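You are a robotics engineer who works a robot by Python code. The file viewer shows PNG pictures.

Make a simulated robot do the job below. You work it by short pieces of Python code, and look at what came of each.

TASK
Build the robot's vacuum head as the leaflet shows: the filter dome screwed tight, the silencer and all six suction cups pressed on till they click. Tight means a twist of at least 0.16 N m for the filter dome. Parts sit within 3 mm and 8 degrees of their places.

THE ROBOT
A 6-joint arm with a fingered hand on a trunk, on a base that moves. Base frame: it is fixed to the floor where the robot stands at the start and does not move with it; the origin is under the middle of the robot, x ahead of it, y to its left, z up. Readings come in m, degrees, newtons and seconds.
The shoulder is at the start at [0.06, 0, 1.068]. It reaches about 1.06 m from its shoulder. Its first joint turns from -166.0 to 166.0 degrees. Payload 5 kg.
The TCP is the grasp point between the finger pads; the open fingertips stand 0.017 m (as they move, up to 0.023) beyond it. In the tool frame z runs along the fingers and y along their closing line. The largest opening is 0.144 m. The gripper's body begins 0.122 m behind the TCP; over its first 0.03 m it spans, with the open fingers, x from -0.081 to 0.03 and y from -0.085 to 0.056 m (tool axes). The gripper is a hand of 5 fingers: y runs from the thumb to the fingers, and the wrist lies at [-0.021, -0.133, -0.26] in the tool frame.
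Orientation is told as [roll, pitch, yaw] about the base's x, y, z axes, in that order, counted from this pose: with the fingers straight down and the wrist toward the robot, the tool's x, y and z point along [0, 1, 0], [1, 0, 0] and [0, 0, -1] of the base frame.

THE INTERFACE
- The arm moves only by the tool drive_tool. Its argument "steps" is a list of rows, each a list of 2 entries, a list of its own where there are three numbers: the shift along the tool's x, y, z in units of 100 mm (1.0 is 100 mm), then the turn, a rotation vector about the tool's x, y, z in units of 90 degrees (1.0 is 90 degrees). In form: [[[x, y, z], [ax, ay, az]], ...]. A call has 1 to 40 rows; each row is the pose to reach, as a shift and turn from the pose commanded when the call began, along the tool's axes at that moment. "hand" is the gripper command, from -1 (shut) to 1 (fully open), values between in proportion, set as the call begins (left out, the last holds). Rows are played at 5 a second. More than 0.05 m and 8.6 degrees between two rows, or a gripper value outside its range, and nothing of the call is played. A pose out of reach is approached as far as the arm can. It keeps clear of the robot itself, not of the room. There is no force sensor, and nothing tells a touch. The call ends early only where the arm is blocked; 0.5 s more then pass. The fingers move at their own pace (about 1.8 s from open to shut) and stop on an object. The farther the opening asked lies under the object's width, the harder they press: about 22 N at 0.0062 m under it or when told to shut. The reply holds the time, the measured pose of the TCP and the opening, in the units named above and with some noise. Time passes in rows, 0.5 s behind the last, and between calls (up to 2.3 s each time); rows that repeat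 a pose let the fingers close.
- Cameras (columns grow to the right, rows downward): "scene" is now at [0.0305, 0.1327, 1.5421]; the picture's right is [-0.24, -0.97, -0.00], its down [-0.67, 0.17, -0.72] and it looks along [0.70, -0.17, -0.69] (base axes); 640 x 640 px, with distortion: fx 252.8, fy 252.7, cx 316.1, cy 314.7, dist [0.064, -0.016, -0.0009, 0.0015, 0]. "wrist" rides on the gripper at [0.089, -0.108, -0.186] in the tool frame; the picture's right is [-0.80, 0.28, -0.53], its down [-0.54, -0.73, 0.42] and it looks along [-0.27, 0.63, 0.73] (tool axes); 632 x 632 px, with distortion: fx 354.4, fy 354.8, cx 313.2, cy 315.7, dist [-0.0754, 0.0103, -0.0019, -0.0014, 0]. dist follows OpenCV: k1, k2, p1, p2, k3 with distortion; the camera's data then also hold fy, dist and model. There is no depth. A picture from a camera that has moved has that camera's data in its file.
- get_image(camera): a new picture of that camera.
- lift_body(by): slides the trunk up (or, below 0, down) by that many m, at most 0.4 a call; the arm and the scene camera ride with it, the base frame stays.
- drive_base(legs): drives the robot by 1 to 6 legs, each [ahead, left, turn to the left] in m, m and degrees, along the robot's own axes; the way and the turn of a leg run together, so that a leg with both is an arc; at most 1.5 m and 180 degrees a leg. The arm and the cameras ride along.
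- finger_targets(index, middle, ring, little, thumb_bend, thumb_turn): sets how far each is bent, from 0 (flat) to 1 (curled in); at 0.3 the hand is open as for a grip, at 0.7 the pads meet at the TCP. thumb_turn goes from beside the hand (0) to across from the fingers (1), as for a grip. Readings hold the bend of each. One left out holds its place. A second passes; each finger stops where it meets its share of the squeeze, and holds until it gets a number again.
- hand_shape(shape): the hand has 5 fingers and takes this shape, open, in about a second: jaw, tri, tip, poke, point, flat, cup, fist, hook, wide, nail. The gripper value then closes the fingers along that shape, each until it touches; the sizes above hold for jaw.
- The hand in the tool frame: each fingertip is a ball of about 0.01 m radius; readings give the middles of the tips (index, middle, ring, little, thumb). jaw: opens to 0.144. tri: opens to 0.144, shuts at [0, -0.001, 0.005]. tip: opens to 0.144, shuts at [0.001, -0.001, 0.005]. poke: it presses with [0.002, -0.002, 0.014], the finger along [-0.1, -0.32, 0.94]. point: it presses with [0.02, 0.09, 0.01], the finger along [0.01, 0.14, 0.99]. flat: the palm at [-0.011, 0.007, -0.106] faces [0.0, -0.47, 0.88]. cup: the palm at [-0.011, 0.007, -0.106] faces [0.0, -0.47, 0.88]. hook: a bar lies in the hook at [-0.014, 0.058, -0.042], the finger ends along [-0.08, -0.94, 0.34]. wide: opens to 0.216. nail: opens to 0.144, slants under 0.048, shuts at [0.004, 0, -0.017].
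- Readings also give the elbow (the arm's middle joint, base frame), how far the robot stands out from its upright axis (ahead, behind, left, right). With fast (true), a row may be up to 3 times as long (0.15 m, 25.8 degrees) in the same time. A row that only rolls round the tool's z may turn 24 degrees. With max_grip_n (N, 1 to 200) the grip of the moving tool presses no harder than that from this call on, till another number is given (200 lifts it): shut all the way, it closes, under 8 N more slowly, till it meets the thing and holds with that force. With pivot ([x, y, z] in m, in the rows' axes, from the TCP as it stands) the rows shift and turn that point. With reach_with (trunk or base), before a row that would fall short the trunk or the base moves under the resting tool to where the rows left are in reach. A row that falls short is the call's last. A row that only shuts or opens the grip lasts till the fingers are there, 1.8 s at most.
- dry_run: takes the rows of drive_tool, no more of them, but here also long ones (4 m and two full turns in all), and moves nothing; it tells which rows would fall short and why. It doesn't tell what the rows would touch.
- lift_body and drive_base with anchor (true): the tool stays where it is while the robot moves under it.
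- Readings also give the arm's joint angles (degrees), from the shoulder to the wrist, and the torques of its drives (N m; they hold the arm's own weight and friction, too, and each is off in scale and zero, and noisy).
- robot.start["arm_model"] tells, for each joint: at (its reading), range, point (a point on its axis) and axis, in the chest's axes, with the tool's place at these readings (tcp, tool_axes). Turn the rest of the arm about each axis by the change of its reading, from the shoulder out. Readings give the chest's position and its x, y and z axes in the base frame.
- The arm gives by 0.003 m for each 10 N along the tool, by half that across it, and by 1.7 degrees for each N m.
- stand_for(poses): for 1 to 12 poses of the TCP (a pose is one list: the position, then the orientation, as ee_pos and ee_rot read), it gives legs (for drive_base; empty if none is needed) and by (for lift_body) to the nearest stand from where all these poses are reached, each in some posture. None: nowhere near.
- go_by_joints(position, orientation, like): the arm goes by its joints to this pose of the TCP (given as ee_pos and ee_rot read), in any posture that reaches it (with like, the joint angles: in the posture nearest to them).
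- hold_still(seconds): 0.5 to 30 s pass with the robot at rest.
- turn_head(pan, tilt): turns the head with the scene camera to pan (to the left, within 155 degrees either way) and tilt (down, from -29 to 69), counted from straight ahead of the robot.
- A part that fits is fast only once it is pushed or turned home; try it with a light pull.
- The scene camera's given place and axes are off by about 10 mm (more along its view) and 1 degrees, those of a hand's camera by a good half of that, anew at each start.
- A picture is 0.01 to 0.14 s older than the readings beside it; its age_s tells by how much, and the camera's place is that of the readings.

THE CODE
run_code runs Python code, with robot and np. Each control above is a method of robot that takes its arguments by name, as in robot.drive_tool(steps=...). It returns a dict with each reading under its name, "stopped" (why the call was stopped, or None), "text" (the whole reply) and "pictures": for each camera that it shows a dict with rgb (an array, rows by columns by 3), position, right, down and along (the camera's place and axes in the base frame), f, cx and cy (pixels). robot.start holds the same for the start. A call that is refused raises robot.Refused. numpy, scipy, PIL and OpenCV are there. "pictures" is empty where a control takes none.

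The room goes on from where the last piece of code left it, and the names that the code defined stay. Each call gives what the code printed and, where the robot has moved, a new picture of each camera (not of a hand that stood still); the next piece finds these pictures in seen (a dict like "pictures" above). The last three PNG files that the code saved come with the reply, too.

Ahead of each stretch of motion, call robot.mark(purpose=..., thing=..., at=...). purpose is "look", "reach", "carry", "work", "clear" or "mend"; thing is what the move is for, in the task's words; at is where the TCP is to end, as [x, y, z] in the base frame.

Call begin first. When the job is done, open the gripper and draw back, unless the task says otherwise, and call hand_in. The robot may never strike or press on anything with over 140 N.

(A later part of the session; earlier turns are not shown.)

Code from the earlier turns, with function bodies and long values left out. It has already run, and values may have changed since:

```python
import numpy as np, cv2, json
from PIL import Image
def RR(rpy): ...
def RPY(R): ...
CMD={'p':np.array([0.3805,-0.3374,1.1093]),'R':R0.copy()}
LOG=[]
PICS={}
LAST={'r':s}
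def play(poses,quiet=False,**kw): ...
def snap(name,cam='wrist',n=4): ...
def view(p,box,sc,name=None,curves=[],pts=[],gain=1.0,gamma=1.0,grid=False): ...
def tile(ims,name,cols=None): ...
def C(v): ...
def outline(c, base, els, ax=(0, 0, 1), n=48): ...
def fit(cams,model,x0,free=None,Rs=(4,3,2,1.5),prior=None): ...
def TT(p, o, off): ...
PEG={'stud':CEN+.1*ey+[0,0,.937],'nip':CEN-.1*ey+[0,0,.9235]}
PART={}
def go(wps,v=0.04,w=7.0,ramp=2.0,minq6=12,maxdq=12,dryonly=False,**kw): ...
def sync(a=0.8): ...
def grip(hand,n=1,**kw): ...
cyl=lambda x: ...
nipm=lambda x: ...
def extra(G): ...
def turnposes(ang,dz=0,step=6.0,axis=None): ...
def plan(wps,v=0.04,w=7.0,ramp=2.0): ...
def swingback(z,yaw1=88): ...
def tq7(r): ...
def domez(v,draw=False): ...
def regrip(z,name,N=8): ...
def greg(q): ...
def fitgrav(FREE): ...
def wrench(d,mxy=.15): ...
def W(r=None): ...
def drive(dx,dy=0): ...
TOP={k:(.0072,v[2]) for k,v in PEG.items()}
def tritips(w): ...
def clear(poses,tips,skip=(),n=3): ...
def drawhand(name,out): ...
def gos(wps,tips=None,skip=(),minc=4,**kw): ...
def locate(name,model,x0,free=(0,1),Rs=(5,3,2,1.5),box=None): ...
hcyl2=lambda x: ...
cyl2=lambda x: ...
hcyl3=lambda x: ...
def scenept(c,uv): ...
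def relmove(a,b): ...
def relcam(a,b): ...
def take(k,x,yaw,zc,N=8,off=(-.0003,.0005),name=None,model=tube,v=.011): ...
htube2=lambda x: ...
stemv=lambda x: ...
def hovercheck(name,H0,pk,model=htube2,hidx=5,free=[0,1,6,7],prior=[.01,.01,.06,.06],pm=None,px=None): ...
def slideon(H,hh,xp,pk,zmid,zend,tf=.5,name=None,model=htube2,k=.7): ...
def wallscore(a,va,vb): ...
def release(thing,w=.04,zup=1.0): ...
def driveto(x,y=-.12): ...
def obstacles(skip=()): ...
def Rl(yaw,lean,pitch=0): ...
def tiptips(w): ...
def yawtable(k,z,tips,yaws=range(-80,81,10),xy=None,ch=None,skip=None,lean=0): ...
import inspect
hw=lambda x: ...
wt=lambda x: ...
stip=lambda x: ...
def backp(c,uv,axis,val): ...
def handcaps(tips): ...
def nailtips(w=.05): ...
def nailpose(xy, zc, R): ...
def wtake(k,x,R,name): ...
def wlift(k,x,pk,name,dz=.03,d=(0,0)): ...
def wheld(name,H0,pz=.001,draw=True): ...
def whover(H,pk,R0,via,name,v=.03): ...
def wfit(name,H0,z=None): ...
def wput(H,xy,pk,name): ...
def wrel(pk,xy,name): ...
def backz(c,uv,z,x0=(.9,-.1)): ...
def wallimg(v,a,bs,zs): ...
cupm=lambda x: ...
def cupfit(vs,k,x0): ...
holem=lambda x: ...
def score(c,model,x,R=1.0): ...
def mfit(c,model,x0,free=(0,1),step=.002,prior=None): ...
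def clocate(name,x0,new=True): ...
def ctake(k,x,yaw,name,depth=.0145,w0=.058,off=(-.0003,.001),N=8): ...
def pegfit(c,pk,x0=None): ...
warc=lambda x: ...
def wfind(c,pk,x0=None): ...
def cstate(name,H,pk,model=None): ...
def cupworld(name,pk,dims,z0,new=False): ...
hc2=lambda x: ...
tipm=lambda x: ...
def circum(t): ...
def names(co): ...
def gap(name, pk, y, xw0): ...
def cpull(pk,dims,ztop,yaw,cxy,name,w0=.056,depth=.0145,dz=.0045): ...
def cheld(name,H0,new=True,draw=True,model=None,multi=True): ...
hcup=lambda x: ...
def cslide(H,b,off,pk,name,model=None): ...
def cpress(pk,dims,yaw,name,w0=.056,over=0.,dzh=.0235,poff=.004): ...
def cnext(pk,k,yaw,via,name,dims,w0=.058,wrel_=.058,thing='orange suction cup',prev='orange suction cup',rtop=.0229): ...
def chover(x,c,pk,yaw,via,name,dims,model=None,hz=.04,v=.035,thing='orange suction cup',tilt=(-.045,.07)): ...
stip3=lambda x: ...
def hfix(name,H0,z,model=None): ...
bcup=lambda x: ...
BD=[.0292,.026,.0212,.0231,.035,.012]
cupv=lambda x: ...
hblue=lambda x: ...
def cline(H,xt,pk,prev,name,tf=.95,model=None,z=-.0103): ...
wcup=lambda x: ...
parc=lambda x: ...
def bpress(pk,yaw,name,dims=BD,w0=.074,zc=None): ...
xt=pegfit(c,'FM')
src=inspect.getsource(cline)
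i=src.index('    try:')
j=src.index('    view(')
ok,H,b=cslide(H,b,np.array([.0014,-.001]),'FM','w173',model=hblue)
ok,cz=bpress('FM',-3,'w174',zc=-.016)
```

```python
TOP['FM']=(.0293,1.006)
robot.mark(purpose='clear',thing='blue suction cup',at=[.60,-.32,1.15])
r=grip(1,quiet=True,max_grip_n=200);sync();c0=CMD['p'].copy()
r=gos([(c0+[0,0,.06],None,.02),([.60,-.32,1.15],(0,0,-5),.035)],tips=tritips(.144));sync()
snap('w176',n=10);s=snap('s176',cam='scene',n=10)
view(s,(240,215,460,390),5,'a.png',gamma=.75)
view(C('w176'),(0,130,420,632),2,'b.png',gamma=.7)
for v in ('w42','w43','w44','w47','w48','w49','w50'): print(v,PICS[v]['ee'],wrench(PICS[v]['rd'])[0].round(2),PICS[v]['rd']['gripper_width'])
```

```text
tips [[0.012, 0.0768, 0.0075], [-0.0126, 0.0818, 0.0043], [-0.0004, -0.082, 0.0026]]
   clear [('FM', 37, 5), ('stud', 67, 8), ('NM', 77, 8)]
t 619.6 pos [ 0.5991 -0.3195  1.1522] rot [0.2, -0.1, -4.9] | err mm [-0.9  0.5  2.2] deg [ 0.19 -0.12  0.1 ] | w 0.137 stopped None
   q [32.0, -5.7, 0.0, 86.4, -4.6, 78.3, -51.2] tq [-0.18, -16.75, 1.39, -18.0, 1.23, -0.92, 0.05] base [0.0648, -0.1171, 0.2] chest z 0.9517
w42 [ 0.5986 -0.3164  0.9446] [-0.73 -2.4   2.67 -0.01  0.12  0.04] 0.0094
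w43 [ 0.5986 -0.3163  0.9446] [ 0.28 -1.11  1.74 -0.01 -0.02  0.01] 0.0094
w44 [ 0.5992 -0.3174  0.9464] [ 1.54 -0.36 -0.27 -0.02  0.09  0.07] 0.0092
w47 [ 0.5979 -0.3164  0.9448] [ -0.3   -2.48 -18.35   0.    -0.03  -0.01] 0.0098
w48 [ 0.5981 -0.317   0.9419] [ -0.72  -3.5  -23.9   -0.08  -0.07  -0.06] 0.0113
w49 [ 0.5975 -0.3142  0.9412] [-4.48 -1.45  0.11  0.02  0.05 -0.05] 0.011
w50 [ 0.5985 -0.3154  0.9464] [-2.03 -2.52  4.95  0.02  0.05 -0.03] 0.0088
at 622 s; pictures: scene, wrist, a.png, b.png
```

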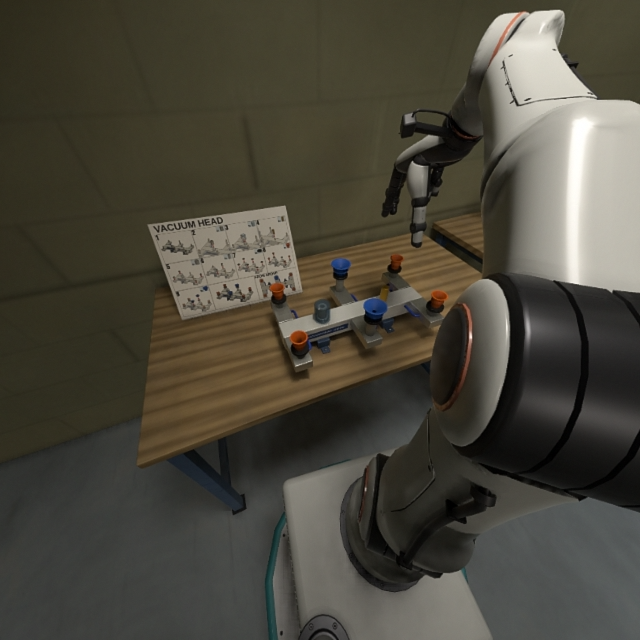

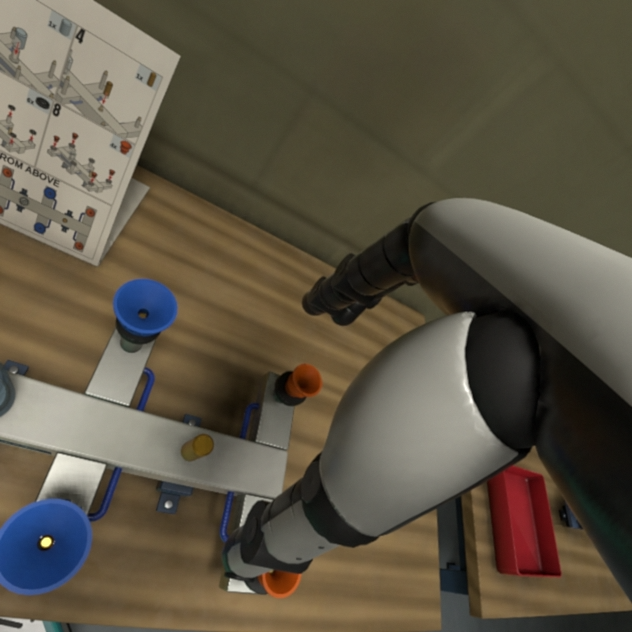

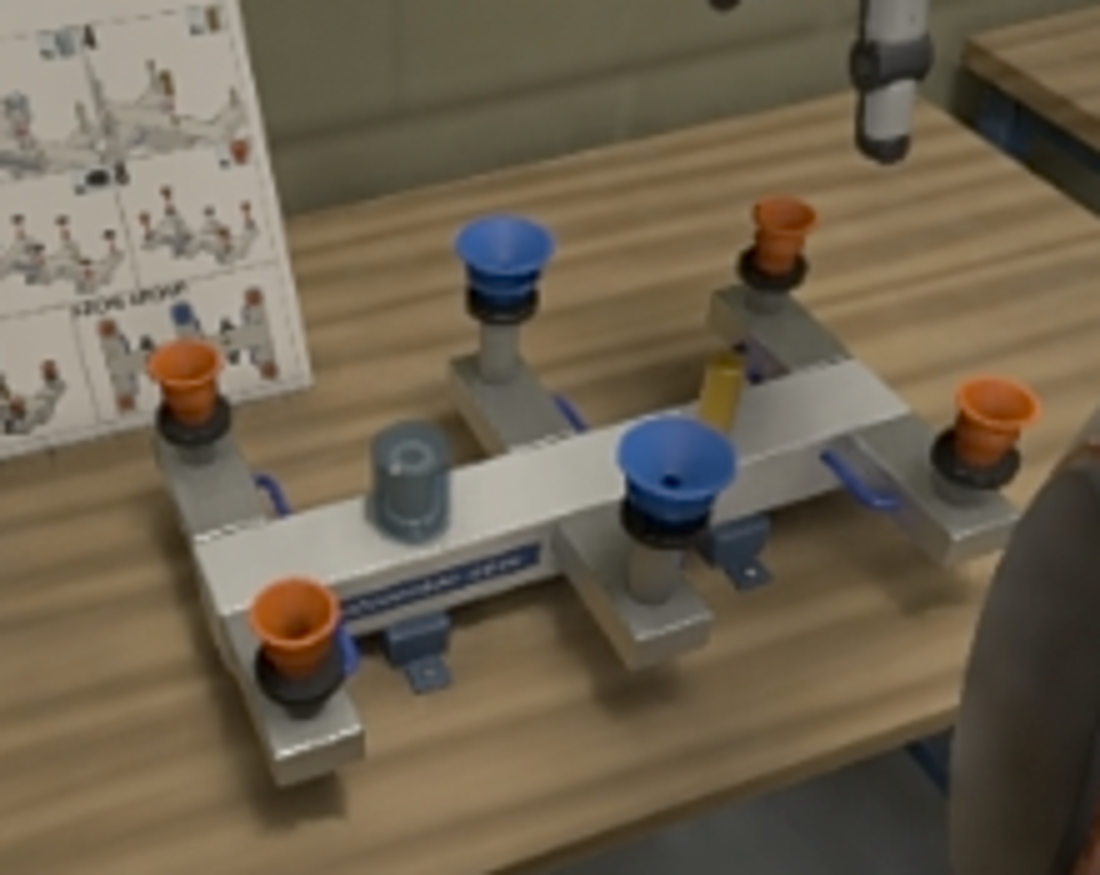

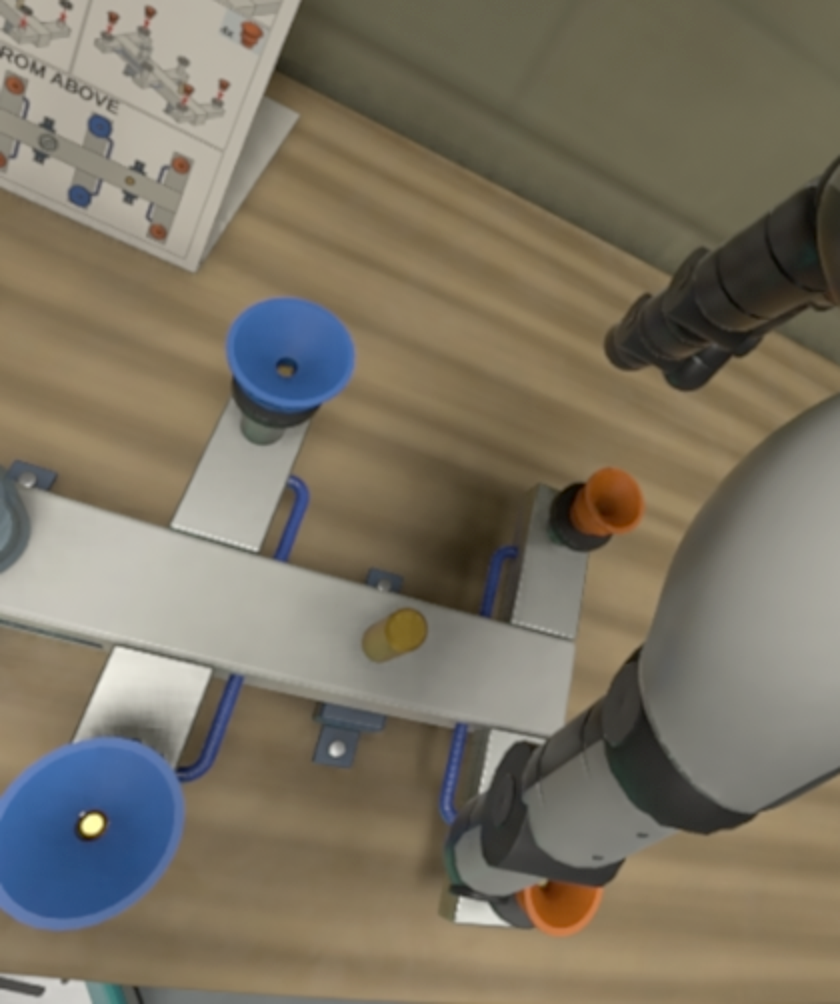

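```python
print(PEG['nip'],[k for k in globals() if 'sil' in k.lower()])
ims=[]
for v in ('w41','w42','w43','w44','w47','w48','w49','w50'):
    ims.append(view(C(v),(245,350,345,450),4,gamma=.6,grid=True))
tile(ims,'a.png',4)
for a_,b_ in (('w41','w42'),('w42','w43'),('w43','w44'),('w47','w48'),('w48','w49'),('w49','w50')): print(a_,b_,relmove(a_,b_))
print([ (v,wrench(PICS[v]['rd'])[0][:3].round(1)) for v in ('w39','w40','w41','w45','w46')])
```

```text
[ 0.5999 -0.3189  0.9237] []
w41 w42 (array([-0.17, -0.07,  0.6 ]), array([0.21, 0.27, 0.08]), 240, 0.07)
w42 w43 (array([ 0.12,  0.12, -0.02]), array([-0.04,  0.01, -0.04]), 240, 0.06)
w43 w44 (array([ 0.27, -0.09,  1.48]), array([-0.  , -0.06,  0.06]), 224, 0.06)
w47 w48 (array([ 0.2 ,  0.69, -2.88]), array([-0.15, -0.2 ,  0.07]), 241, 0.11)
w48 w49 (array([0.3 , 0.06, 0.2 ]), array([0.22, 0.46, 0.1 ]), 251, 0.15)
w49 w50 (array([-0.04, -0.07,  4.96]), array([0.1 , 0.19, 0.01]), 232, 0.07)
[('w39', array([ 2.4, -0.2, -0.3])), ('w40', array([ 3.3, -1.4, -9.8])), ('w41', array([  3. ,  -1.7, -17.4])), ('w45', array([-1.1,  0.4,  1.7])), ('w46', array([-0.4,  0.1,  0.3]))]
at 622 s; pictures: a.png
```

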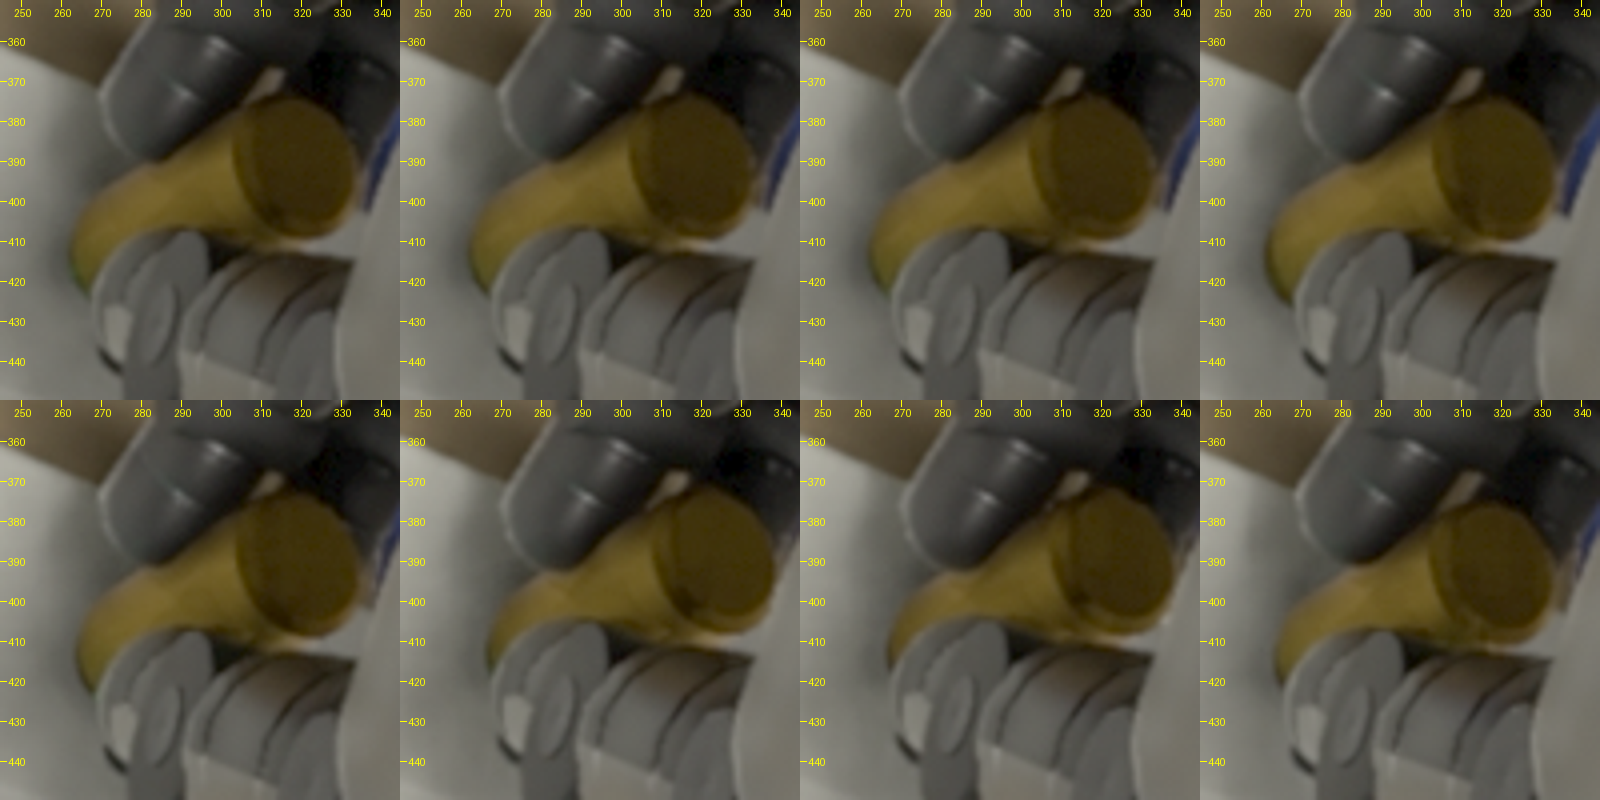

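```python
import inspect
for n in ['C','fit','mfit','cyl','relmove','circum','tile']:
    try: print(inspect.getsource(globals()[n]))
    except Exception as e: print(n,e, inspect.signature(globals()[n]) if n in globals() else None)
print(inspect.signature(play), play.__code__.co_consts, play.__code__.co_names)
p=snap('w177');Image.fromarray(p['rgb']).save('a.png')
yawtable('nip',0.972,tritips(0.0),yaws=range(-40,41,10),xy=PEG['nip'][:2],skip=['nip'])
yawtable('nip',0.950,tritips(0.035),yaws=range(-40,41,10),xy=PEG['nip'][:2],skip=['nip'])
```

```text
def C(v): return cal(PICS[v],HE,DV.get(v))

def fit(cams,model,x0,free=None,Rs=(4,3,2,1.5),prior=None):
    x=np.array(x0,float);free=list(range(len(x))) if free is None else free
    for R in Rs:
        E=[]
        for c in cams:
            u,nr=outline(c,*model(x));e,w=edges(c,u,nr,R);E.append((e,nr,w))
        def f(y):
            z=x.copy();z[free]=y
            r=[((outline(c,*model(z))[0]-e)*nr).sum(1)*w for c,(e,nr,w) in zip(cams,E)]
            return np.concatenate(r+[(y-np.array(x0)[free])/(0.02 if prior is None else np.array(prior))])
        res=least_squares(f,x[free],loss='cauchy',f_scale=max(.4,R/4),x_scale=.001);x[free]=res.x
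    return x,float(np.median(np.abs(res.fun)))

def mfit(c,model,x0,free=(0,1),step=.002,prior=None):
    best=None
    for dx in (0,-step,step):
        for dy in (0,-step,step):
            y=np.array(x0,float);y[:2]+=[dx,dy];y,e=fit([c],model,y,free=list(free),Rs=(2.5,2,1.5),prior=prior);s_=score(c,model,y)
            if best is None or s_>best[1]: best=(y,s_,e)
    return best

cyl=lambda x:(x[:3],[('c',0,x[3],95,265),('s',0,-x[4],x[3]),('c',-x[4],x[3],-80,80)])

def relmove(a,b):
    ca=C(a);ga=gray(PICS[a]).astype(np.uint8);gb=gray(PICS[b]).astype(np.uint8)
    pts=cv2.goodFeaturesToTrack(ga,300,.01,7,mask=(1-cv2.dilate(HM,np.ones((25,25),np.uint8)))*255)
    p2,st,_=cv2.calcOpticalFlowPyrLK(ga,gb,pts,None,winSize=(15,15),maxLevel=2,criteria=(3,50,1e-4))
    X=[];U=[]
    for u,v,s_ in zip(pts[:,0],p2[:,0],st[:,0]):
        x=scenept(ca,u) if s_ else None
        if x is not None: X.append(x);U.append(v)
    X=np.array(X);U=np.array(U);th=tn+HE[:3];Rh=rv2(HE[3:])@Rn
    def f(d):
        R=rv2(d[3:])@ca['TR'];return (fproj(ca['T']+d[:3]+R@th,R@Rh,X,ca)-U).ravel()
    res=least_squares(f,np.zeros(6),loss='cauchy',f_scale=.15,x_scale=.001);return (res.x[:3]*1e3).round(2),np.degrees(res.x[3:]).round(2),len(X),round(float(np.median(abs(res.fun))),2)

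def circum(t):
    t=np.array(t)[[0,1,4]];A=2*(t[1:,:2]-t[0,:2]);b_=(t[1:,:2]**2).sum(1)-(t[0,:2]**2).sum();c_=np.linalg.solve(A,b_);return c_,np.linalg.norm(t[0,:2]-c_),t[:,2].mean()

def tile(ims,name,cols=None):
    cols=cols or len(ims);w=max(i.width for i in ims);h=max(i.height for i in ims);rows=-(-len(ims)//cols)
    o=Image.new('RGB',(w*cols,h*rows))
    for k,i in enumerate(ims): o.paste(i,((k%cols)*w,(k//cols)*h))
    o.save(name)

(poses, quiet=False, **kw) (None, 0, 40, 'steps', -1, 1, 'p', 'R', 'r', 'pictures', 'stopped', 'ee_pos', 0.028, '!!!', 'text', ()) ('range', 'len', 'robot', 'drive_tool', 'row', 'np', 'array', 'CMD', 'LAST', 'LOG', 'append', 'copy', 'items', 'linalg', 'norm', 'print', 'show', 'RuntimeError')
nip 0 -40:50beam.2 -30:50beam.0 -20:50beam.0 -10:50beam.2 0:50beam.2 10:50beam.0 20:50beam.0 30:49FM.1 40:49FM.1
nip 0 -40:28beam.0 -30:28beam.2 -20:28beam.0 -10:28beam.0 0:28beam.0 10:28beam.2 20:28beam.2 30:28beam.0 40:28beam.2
at 624 s; pictures: a.png
```

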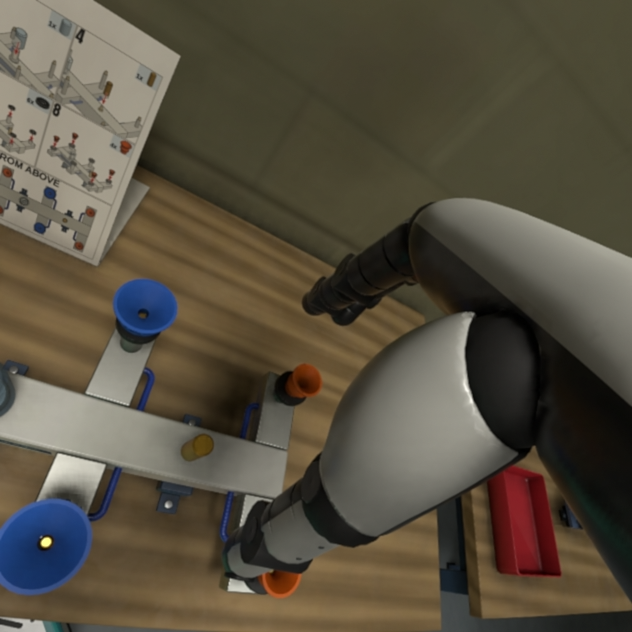

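```python
c=C('w177')
x0=[0.5999,-0.3189,0.9605,0.0106,0.034]
y,s,e=mfit(c,cyl,x0);print(y,s,e)
u,nr=outline(c,*cyl(y));u0,_=outline(c,*cyl(np.array(x0)))
view(PICS['w177'],(165,415,235,480),10,'a.png',curves=[u,(u0,'red')],gain=1.4)
print(c['T'],CMD['p'])
for k in ('w48','w49','w50'):
    print(k,PICS[k]['rd']['ee_pos'],PICS[k]['rd']['ee_rot'],PICS[k]['rd']['shape'],PICS[k]['rd']['gripper_width'],PICS[k]['cp'])
```

```text
[ 0.5995 -0.3189  0.9605  0.0106  0.034 ] 0.6669906805125224 0.06672148715840907
[ 0.5991 -0.3204  1.1521] [ 0.5992 -0.3203  1.1517]
w48 [0.5981, -0.317, 0.9419] [0.1, -2.8, -0.2] tri 0.0113 [ 0.5971 -0.316   0.9282]
w49 [0.5975, -0.3142, 0.9412] [0.2, -2.5, -0.3] tri 0.011 [ 0.5976 -0.316   0.9407]
w50 [0.5985, -0.3154, 0.9464] [0.3, -2.2, -0.2] tri 0.0088 [ 0.5976 -0.316   0.9477]
at 624 s; pictures: a.png
```

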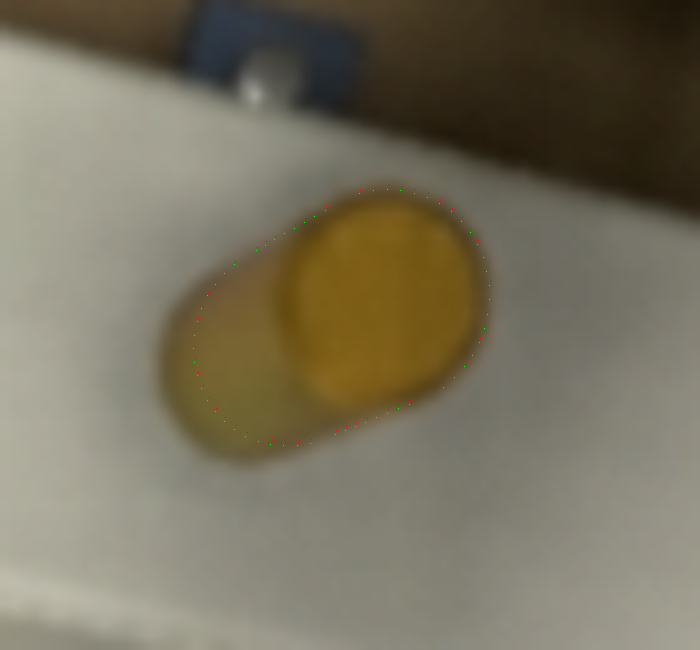

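```python
print(len(LOG),type(LOG[-1]),[type(a) for a in LOG[-1]] if not isinstance(LOG[-1],dict) else LOG[-1].keys())
for e in LOG[-26:]:
    try:
        if isinstance(e,dict): d=e;cp=e.get('cp');cR=e.get('cR')
        else:
            d=[a for a in e if isinstance(a,dict)][0];arr=[a for a in e if isinstance(a,np.ndarray)];cp=[a for a in arr if a.shape==(3,)][0];cR=([a for a in arr if a.shape==(3,3)] or [None])[0]
        print(d['t'],'cmd',np.round(cp,4),None if cR is None else np.round(RPY(cR),1),'ee',d['ee_pos'],d['ee_rot'],d['gripper_width'],'F',wrench(d)[0][:3].round(1))
    except Exception as ex: print('?',ex)
```

```text
294 <class 'tuple'> [<class 'numpy.ndarray'>, <class 'numpy.ndarray'>, <class 'dict'>]
569.8 cmd [ 0.4878 -0.232   1.0266] [0. 0. 5.] ee [0.4879, -0.2331, 1.026] [-0.2, -0.1, 5.1] 0.0 F [-0.2 -0.   0.4]
571.2 cmd [ 0.4878 -0.232   1.0266] [0. 0. 5.] ee [0.488, -0.233, 1.0256] [-0.2, -0.1, 5.1] 0.0742 F [-0.6  0.   0.9]
572.7 cmd [ 0.4898 -0.2315  0.9951] [0. 0. 5.] ee [0.4913, -0.2313, 0.9955] [-0.2, -0.1, 5.1] 0.0743 F [ 0.4  1.  -0.3]
574.8 cmd [ 0.49   -0.2312  0.995 ] [-0.1 -0.   5. ] ee [0.4914, -0.2308, 0.995] [0.4, -0.4, 5.1] 0.0388 F [-0.6  1.1  0.5]
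575.6 cmd [ 0.49   -0.2312  0.9996] [-0.1 -0.   5. ] ee [0.4911, -0.2316, 0.996] [0.4, -0.4, 5.1] 0.0379 F [0.4 0.6 6.9]
577.1 cmd [ 0.49   -0.2312  0.9996] [-0.1 -0.   5. ] ee [0.4904, -0.2312, 0.9984] [0.2, 0.0, 5.1] 0.0739 F [0.2 0.1 0.7]
580.0 cmd [ 0.64 -0.22  1.06] [0. 0. 0.] ee [0.6392, -0.2217, 1.0602] [-0.2, -0.2, 0.0] 0.0742 F [ 0.8  0.5 -0.8]
581.6 cmd [ 0.7642 -0.2204  1.0594] [-0.2 -0.2 -0.1] ee [0.7637, -0.2209, 1.0587] [-0.2, -0.2, 0.0] 0.0742 F [-0.   0.3 -0.1]
584.5 cmd [ 0.897 -0.168  0.905] [0. 0. 0.] ee [0.8968, -0.1685, 0.9066] [0.2, 0.1, -0.1] 0.0742 F [-0.6  0.5  0.1]
586.5 cmd [ 0.8977 -0.1691  0.8448] [0. 0. 0.] ee [0.8974, -0.17, 0.8434] [0.2, 0.1, -0.1] 0.0742 F [-0.6  0.2  0.5]
588.4 cmd [ 0.8973 -0.1691  0.8435] [ 0.2  0.  -0.1] ee [0.8974, -0.1701, 0.8435] [0.2, 0.1, -0.1] 0.0384 F [-0.5  0.1  0.7]
591.9 cmd [ 0.6885 -0.2075  1.0617] [ 1.3 -0.8 -3. ] ee [0.6869, -0.207, 1.0616] [0.9, -1.1, -2.7] 0.0374 F [0.1 0.1 0.6]
593.6 cmd [ 0.6891 -0.2089  1.0068] [-0.2 -0.4 -2.8] ee [0.6898, -0.2094, 1.0075] [-0.1, -0.4, -2.6] 0.0374 F [-0.6  0.1  1.1]
594.7 cmd [ 0.6878 -0.208   0.9977] [-0.2 -0.4 -2.8] ee [0.6889, -0.2092, 0.9999] [-0.1, -0.6, -2.6] 0.0374 F [-0.6  0.2  0.5]
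595.5 cmd [ 0.6878 -0.208   0.9927] [-0.2 -0.4 -2.8] ee [0.6889, -0.2079, 0.9956] [-0.1, -0.6, -2.6] 0.0374 F [-1.6  1.3 -0.5]
597.4 cmd [ 0.6878 -0.208   0.9927] [-0.2 -0.4 -2.8] ee [0.6892, -0.2082, 0.9953] [-0.1, -0.6, -2.6] 0.0735 F [ 0.3  0.9 -0.3]
598.9 cmd [ 0.6839 -0.2078  1.033 ] [ 0.  0. -3.] ee [0.6837, -0.2087, 1.0329] [0.0, 0.5, -3.2] 0.0736 F [ 0.8  0.7 -0.4]
602.0 cmd [ 0.6839 -0.2081  1.0323] [ 0.   0.4 -3.2] ee [0.6839, -0.2083, 1.0331] [0.0, 0.5, -3.2] 0.0 F [-0.1  0.3 -0. ]
604.2 cmd [ 0.6842 -0.209   0.9942] [ 0.  0. -3.] ee [0.6867, -0.2095, 1.0138] [-0.1, -1.3, -3.2] 0.0 F [ -1.9  -2.1 -32.4]
605.4 cmd [ 0.6862 -0.2091  1.0265] [ 0.  0. -3.] ee [0.6871, -0.2076, 1.0272] [0.0, -0.1, -3.1] 0.0 F [ 0.2  0.5 -0.8]
606.8 cmd [ 0.6862 -0.2091  1.0265] [ 0.  0. -3.] ee [0.6871, -0.2076, 1.0268] [0.0, 0.0, -3.1] 0.0735 F [-0.3  0.6  0.5]
608.2 cmd [ 0.6882 -0.2089  0.995 ] [ 0.  0. -3.] ee [0.6883, -0.211, 0.9937] [-0.1, 0.1, -2.6] 0.0736 F [-0.2 -0.1  1.3]
610.1 cmd [ 0.688  -0.2099  0.9939] [-0.1  0.  -2.7] ee [0.6882, -0.2109, 0.994] [-0.1, 0.0, -2.7] 0.0366 F [-0.6 -0.4 -0.1]
611.2 cmd [ 0.688  -0.2099  0.9985] [-0.1  0.  -2.7] ee [0.6875, -0.2096, 0.9944] [-0.1, 0.0, -2.6] 0.0357 F [-1.5 -1.2  8.9]
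616.4 cmd [ 0.688  -0.2099  0.9985] [-0.1  0.  -2.7] ee [0.6871, -0.2098, 0.9994] [-0.1, 0.1, -2.6] 0.137 F [ 0.6  0.1 -1. ]
619.6 cmd [ 0.6  -0.32  1.15] [ 0.  0. -5.] ee [0.5991, -0.3195, 1.1522] [0.2, -0.1, -4.9] 0.137 F [ 1.   0.8 -1.5]
at 624 s; pictures: none, as the robot has not moved
```

```python
SIL=np.array([0.5997,-0.3189,0.9605])
o=(0,0,-5)
tgt=TT([SIL[0],SIL[1],0.987],RR(o),[0,0.002,0])
print(tgt)
robot.mark(purpose='reach',thing='silencer',at=[float(a) for a in tgt])
r=gos([(tgt,o)],tips=tritips(0.0),skip=['nip'],hand=-1)
print(r['ee_pos'],r['ee_rot'],r['gripper_width'],[r['fingertips'][i] for i in (0,1,4)]);W()
p=snap('w178');c=C('w178')
y,s,e=mfit(c,cyl,[0.5997,-0.3189,0.9605,0.0106,0.045]);print(y,s,e)
print('in tool',(y[:3]-c['T'])@c['TR'],circum(r['fingertips']))
u,nr=outline(c,*cyl(y));m=u.mean(0)
view(p,(m[0]-70,m[1]-70,m[0]+70,m[1]+70),5,'a.png',curves=[u],gain=1.5)
```

```text
[ 0.5977 -0.3187  0.987 ]
   clear [('beam', 65, 0), ('FM', 71, 1), ('NM', 73, 10)]
t 626.4 pos [ 0.5978 -0.3184  0.9854] rot [-0.3, -0.2, -5.3] | err mm [ 0.1  0.3 -1.6] deg [-0.32 -0.17 -0.3 ] | w 0.1006 stopped None
   q [31.6, -7.8, 0.0, 111.8, 8.8, 51.0, -51.2] tq [0.43, -17.45, 1.48, -18.23, 1.14, -1.15, 0.06] base [0.0648, -0.1171, 0.2] chest z 0.9518
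[0.5978, -0.3184, 0.9854] [-0.3, -0.2, -5.3] 0.1006 [[0.0114, 0.0786, 0.0052], [-0.012, 0.0547, 0.0058], [0.0004, -0.0526, 0.0038]]
   F [ 0.1  0.2 -0.2] M [-0.08 -0.02 -0.09]
[ 0.5978 -0.3167  0.9605  0.0106  0.045 ] 0.5472383365862006 0.1750272097003816
in tool [0.002  0.0001 0.025 ] (array([0.059 , 0.0085]), np.float64(0.0847238313293049), np.float64(0.004933333333333333))
at 627 s; pictures: scene, wrist, a.png
```

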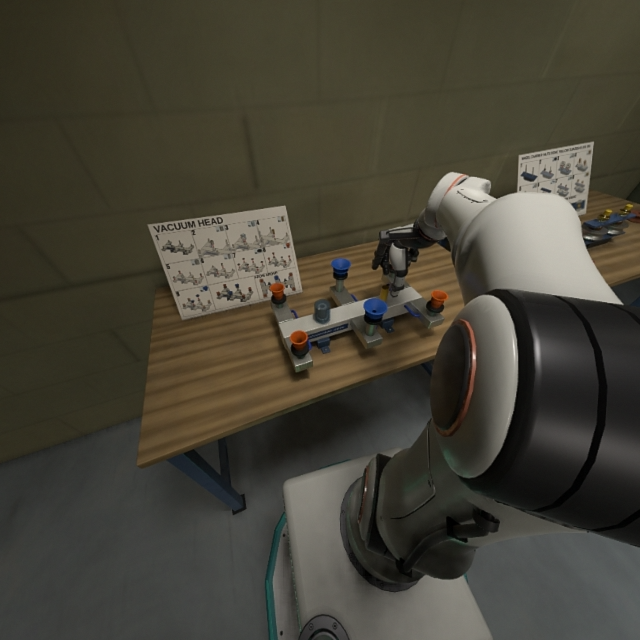

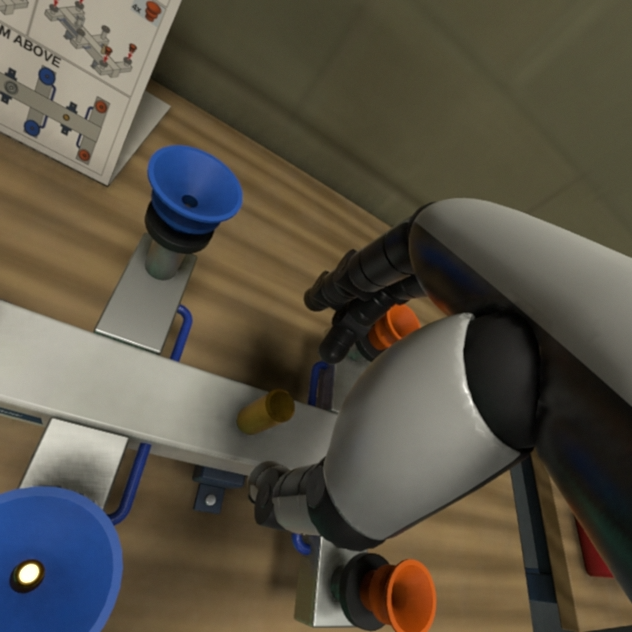

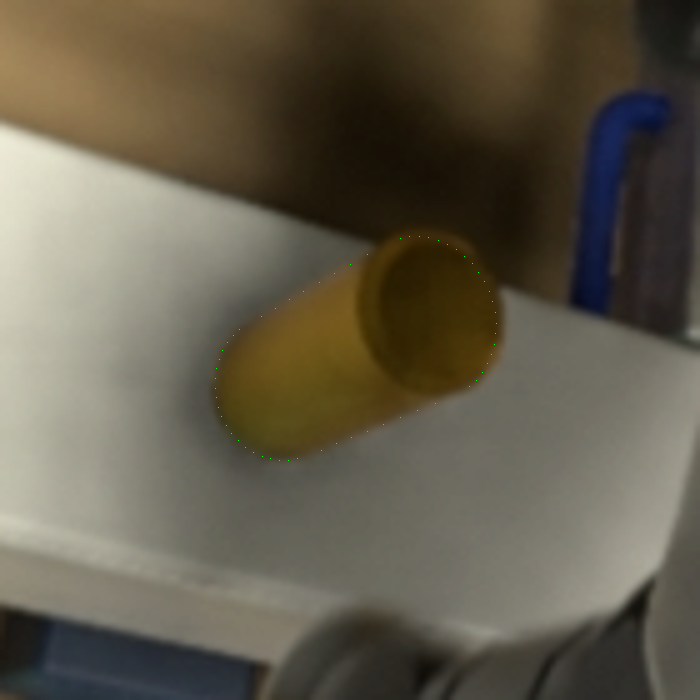

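```python
g=robot.get_image(camera='wrist');print({k:g[k] for k in g if k in('t','ee_pos','ee_rot','gripper_width','fingertips','bend')})
for h in (0.045,):
    y,e=fit([C('w177'),C('w178')],cyl,[0.5990,-0.3180,0.962,0.0106,h]);print(y,e)
ims=[]
for k in ('w177','w178'):
    u,nr=outline(C(k),*cyl(y));m=u.mean(0);ims.append(view(PICS[k],(m[0]-40,m[1]-40,m[0]+40,m[1]+40),8,curves=[u],gain=1.5))
tile(ims,'a.png');Image.fromarray(g['pictures']['wrist']['rgb']).save('b.png')
```

```text
{}
[ 0.6011 -0.3201  0.9545  0.0108  0.0502] 0.18591991752952922
at 629 s; pictures: a.png, b.png
```

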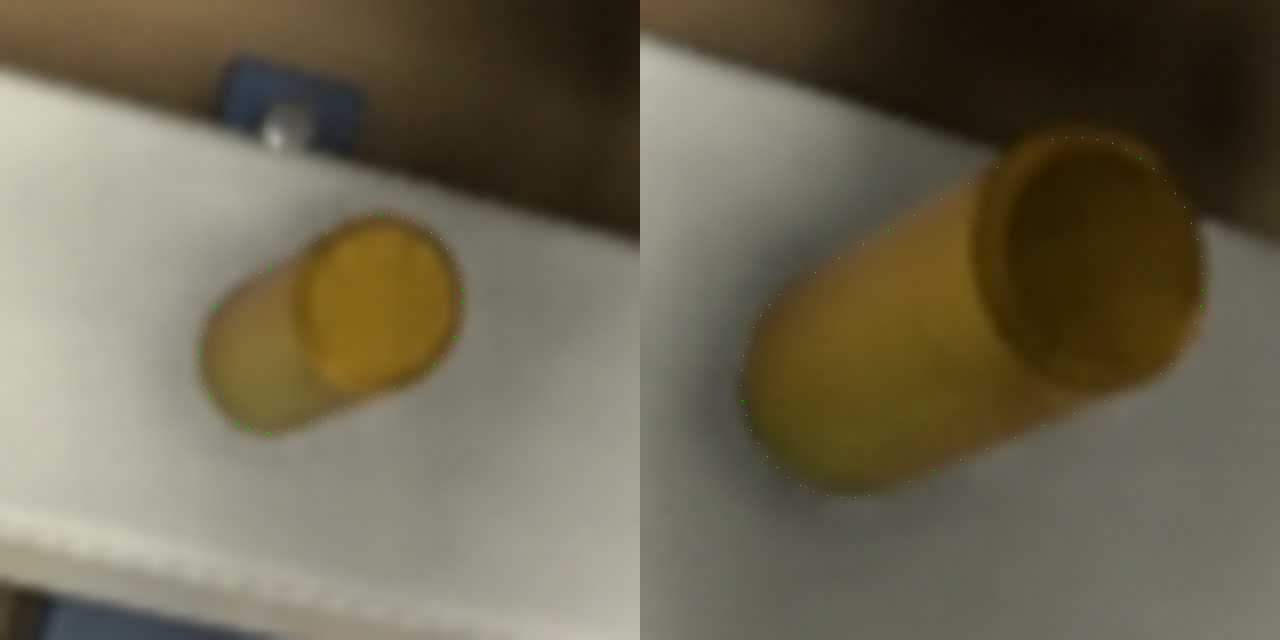

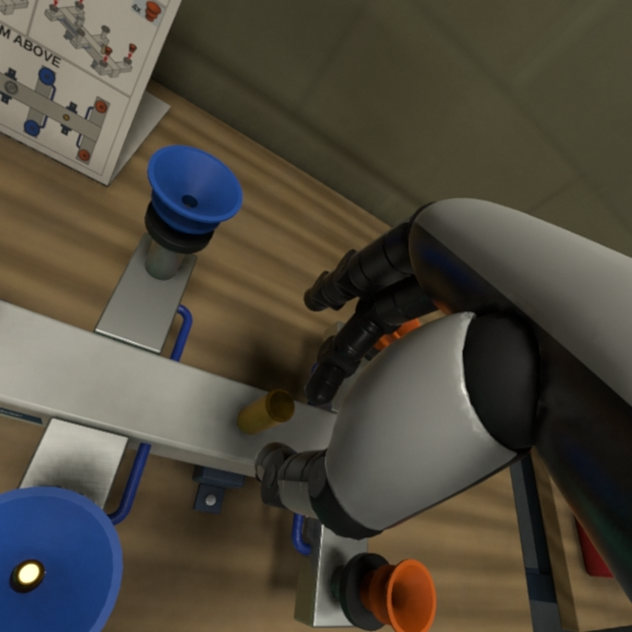

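```python
robot.mark(purpose='reach',thing='silencer',at=[float(a) for a in CMD['p']])
r=grip(-1,max_grip_n=200);print(r['bend'],r['gripper_width']);W()
```

```text
t 629.6 pos [ 0.5978 -0.3183  0.9855] rot [-0.3, -0.2, -5.3] | err mm [ 0.1  0.4 -1.5] deg [-0.32 -0.17 -0.3 ] | w 0.0571 stopped None
   q [31.5, -7.8, 0.0, 111.8, 8.8, 51.0, -51.2] tq [0.34, -17.2, 1.32, -18.76, 1.12, -1.02, 0.0] base [0.0648, -0.1171, 0.2] chest z 0.9518
   tips [[0.0114, 0.0786, 0.0052], [-0.012, 0.0058, 0.0055], [0.0011, -0.0338, 0.0041]]
[0.31, 0.71, 0.95, 0.96, 0.54, 1.0] 0.0571
   F [-0.2  0.3  0.5] M [-0.04  0.04  0.02]
at 630 s; pictures: scene, wrist
```

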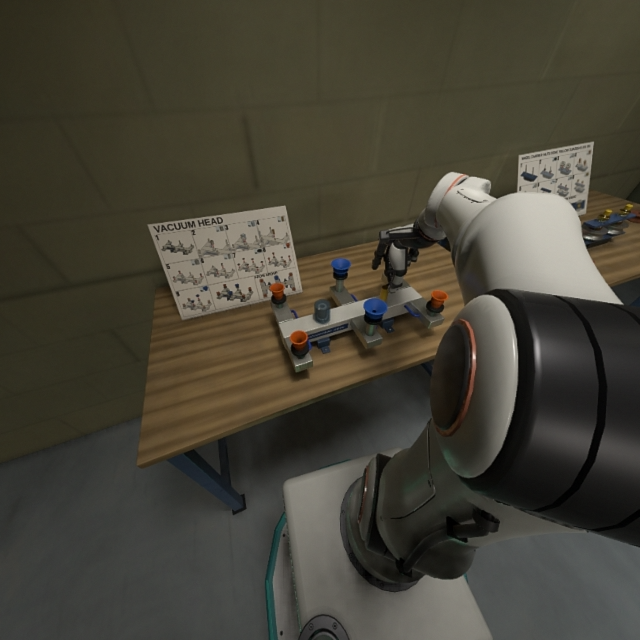

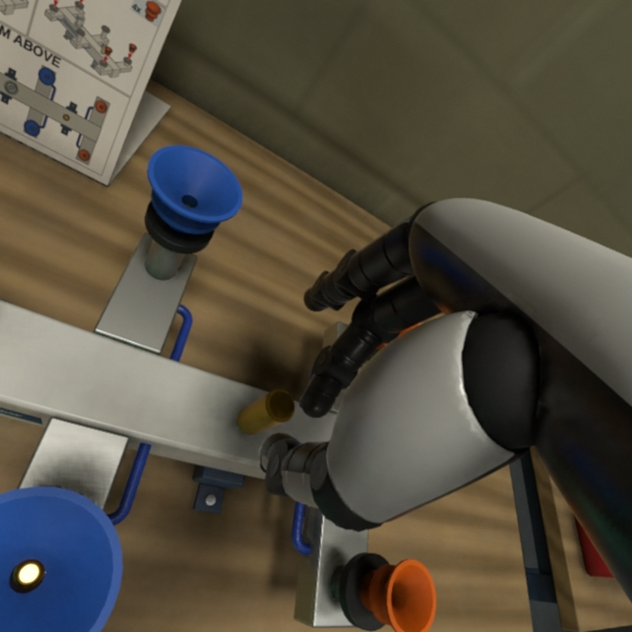

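```python
robot.mark(purpose='mend',thing='silencer',at=[float(a) for a in CMD['p']])
r=robot.finger_targets(index=0.71,thumb_bend=0.7);LAST['r']=r
print(r['t'],r['ee_pos'],r['bend'],r['gripper_width'],r['fingertips'],r['shape']);W()
print([ (e[2]['t'],e[2]['bend'],e[2]['fingertips'][0],e[2]['fingertips'][1],e[2]['fingertips'][4]) for e in LOG if e[2]['t'] in (602.0,604.2)])
```

```text
631.0 [0.5978, -0.3184, 0.9855] [0.5, 0.71, 0.95, 0.96, 0.7, 1.0] 0.0367 [[0.0117, 0.0386, 0.0106], [-0.012, 0.0058, 0.0055], [-0.0343, -0.0101, -0.0794], [-0.0519, -0.0119, -0.0882], [0.0017, -0.0116, 0.0041]] fingers
   F [ 0.3 -0.1 -0.6] M [ 0.03 -0.04  0.04]
[(602.0, [0.7, 0.71, 0.95, 0.96, 0.7, 1.0], [0.0131, 0.0069, 0.0057], [-0.0124, 0.0059, 0.0065], [0.0014, -0.0102, 0.0041]), (604.2, [0.71, 0.72, 1.0, 1.0, 0.71, 1.0], [0.0115, 0.003, 0.0042], [-0.0114, 0.0028, 0.0034], [0.0001, -0.0072, 0.0032])]
at 631 s; pictures: scene, wrist
```

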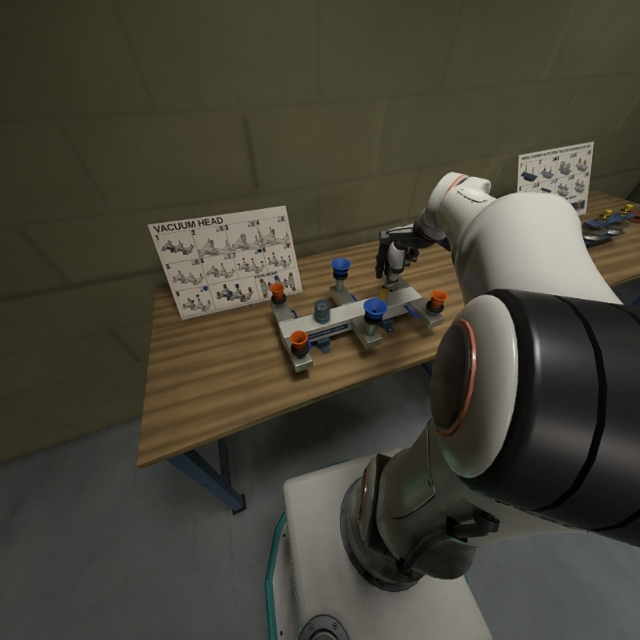

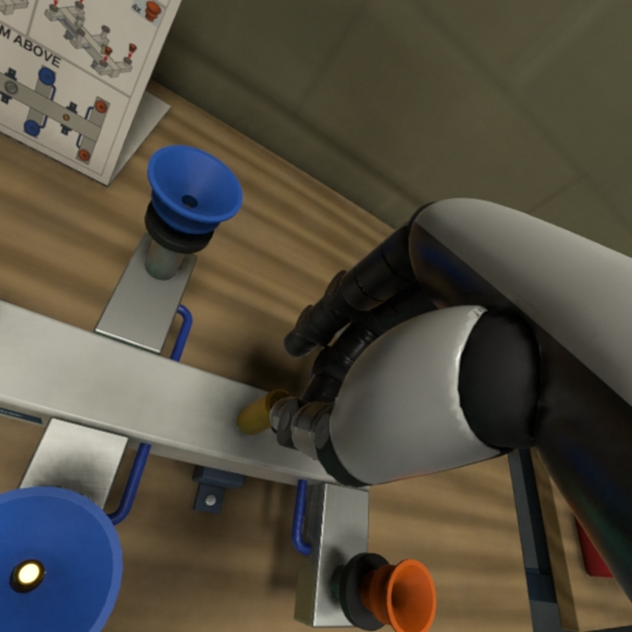

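```python
robot.mark(purpose='reach',thing='silencer',at=[float(a) for a in CMD['p']])
r=grip(-1);print(r['bend'],r['gripper_width'],r['shape'],circum(r['fingertips']));W()
```

```text
t 631.7 pos [ 0.5978 -0.3184  0.9855] rot [-0.3, -0.2, -5.3] | err mm [ 0.1  0.3 -1.5] deg [-0.32 -0.17 -0.3 ] | w 0.0 stopped None
   q [31.5, -7.8, 0.0, 111.8, 8.8, 51.0, -51.2] tq [0.35, -17.39, 1.26, -18.32, 1.1, -1.03, 0.04] base [0.0648, -0.1171, 0.2] chest z 0.9518
   tips [[0.0113, 0.0051, 0.0057], [-0.0132, 0.0055, 0.0047], [0.0002, -0.0087, 0.0046]]
[0.7, 0.71, 0.96, 0.97, 0.7, 1.0] 0.0 tri (array([-0.001 ,  0.0036]), np.float64(0.012367495508981712), np.float64(0.005))
   F [-0.3  0.4  0.1] M [-0.08  0.01 -0.05]
at 632 s; pictures: scene, wrist
```

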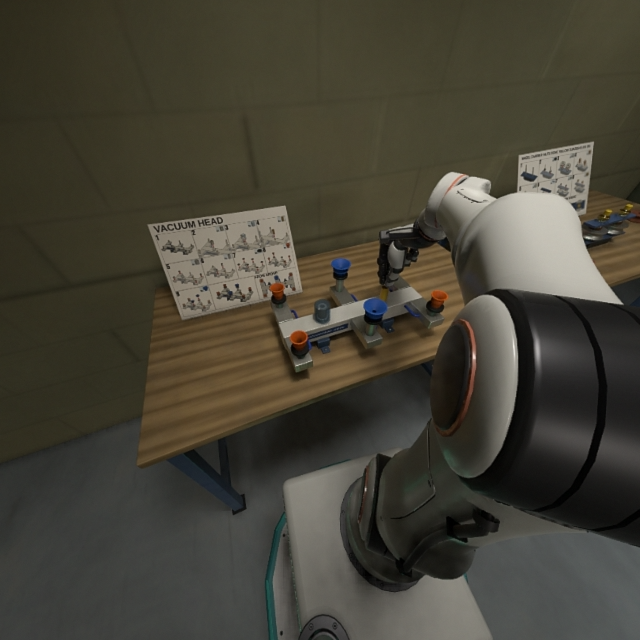

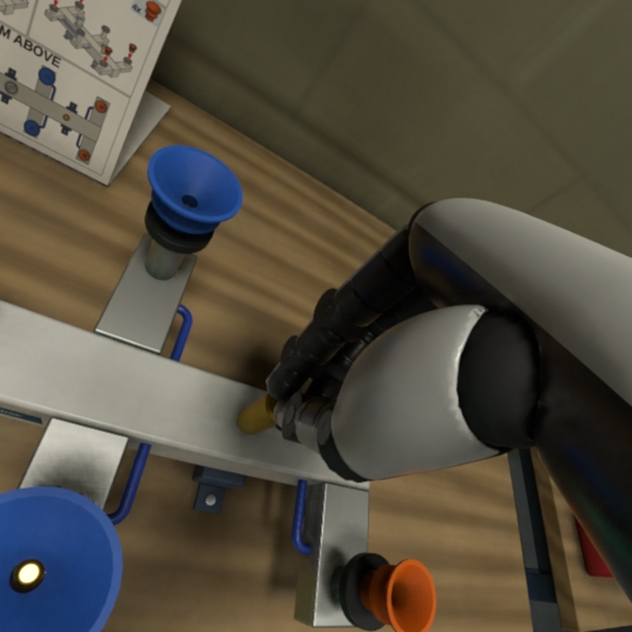

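```python
c=C('w178')
for z in (0.9605,0.958,0.956):
    y,e=fit([c],cyl,[0.599,-0.318,z,0.0106,0.050],free=[0,1,4]);print(y,round(e,2),'tool',(y[:3]-c['T'])@c['TR'])
y,e=fit([c],cyl,[0.599,-0.318,.9605,0.0106,0.050],free=[0,1,2,4]);print(y,round(e,2),'tool',(y[:3]-c['T'])@c['TR'])
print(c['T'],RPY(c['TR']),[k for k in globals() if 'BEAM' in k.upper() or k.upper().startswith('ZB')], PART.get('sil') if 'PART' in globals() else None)
```

```text
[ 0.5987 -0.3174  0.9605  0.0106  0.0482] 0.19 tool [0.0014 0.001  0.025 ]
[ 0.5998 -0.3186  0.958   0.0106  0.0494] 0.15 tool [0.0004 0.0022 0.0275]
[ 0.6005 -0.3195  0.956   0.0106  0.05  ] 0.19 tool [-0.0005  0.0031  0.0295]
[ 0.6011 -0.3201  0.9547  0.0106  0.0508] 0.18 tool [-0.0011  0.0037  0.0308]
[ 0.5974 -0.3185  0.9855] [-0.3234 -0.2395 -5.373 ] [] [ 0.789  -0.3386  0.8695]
at 632 s; pictures: none, as the robot has not moved
```

```python
p0=CMD['p'].copy();o=RPY(CMD['R'])
robot.mark(purpose='work',thing='silencer',at=[float(p0[0]),float(p0[1]),0.972])
r=go([([p0[0]-.0002,p0[1],0.975],o,.012),([p0[0]-.001,p0[1],0.965],o,.006)],ramp=1.0);w=W()
print([r['fingertips'][i] for i in (0,1,4)])
F=-w[2]
if 5<F<30 and np.hypot(w[0],w[1])<8:
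    dz=min(0.013,(34-F)*0.00056)
    r=go([([p0[0]-.001-dz*.13,p0[1],0.965-dz],o,.006)],ramp=1.0);w=W();print([r['fingertips'][i] for i in (0,1,4)])
p=snap('w179');view(p,(190,330,370,490),4,'a.png',gain=1.5)
```

```text
t 633.2 pos [ 0.5991 -0.3174  0.974 ] rot [-0.2, -0.7, -5.4] | err mm [2.4 1.3 9. ] deg [-0.26 -0.68 -0.4 ] | w 0.0 stopped None
   q [31.6, -7.6, 0.0, 113.4, 10.9, 48.6, -52.1] tq [3.14, -7.44, 1.65, -7.91, -1.23, -0.26, -0.43] base [0.0648, -0.1171, 0.2] chest z 0.9517
   F [ -3.9  -3.1 -19. ] M [ 0.03 -0.04 -0.03]
[[0.0133, 0.005, 0.0051], [-0.0133, 0.0032, 0.0028], [-0.0001, -0.007, 0.0027]]
t 634.3 pos [ 0.5989 -0.3175  0.9744] rot [-0.6, -0.9, -5.4] | err mm [ 3.3  1.2 17.8] deg [-0.68 -0.84 -0.4 ] | w 0.0 stopped None
   q [31.3, -7.6, 0.0, 113.5, 10.6, 48.0, -51.5] tq [4.97, 1.78, 1.49, 0.45, -2.91, 0.15, -0.7] base [0.0648, -0.1171, 0.2] chest z 0.9518
   F [ -4.   -6.2 -36.2] M [ 0.11 -0.04 -0.1 ]
[[0.0117, 0.003, 0.0047], [-0.0128, 0.0023, 0.0031], [-0.0001, -0.007, 0.0027]]
at 634 s; pictures: scene, wrist, a.png
```

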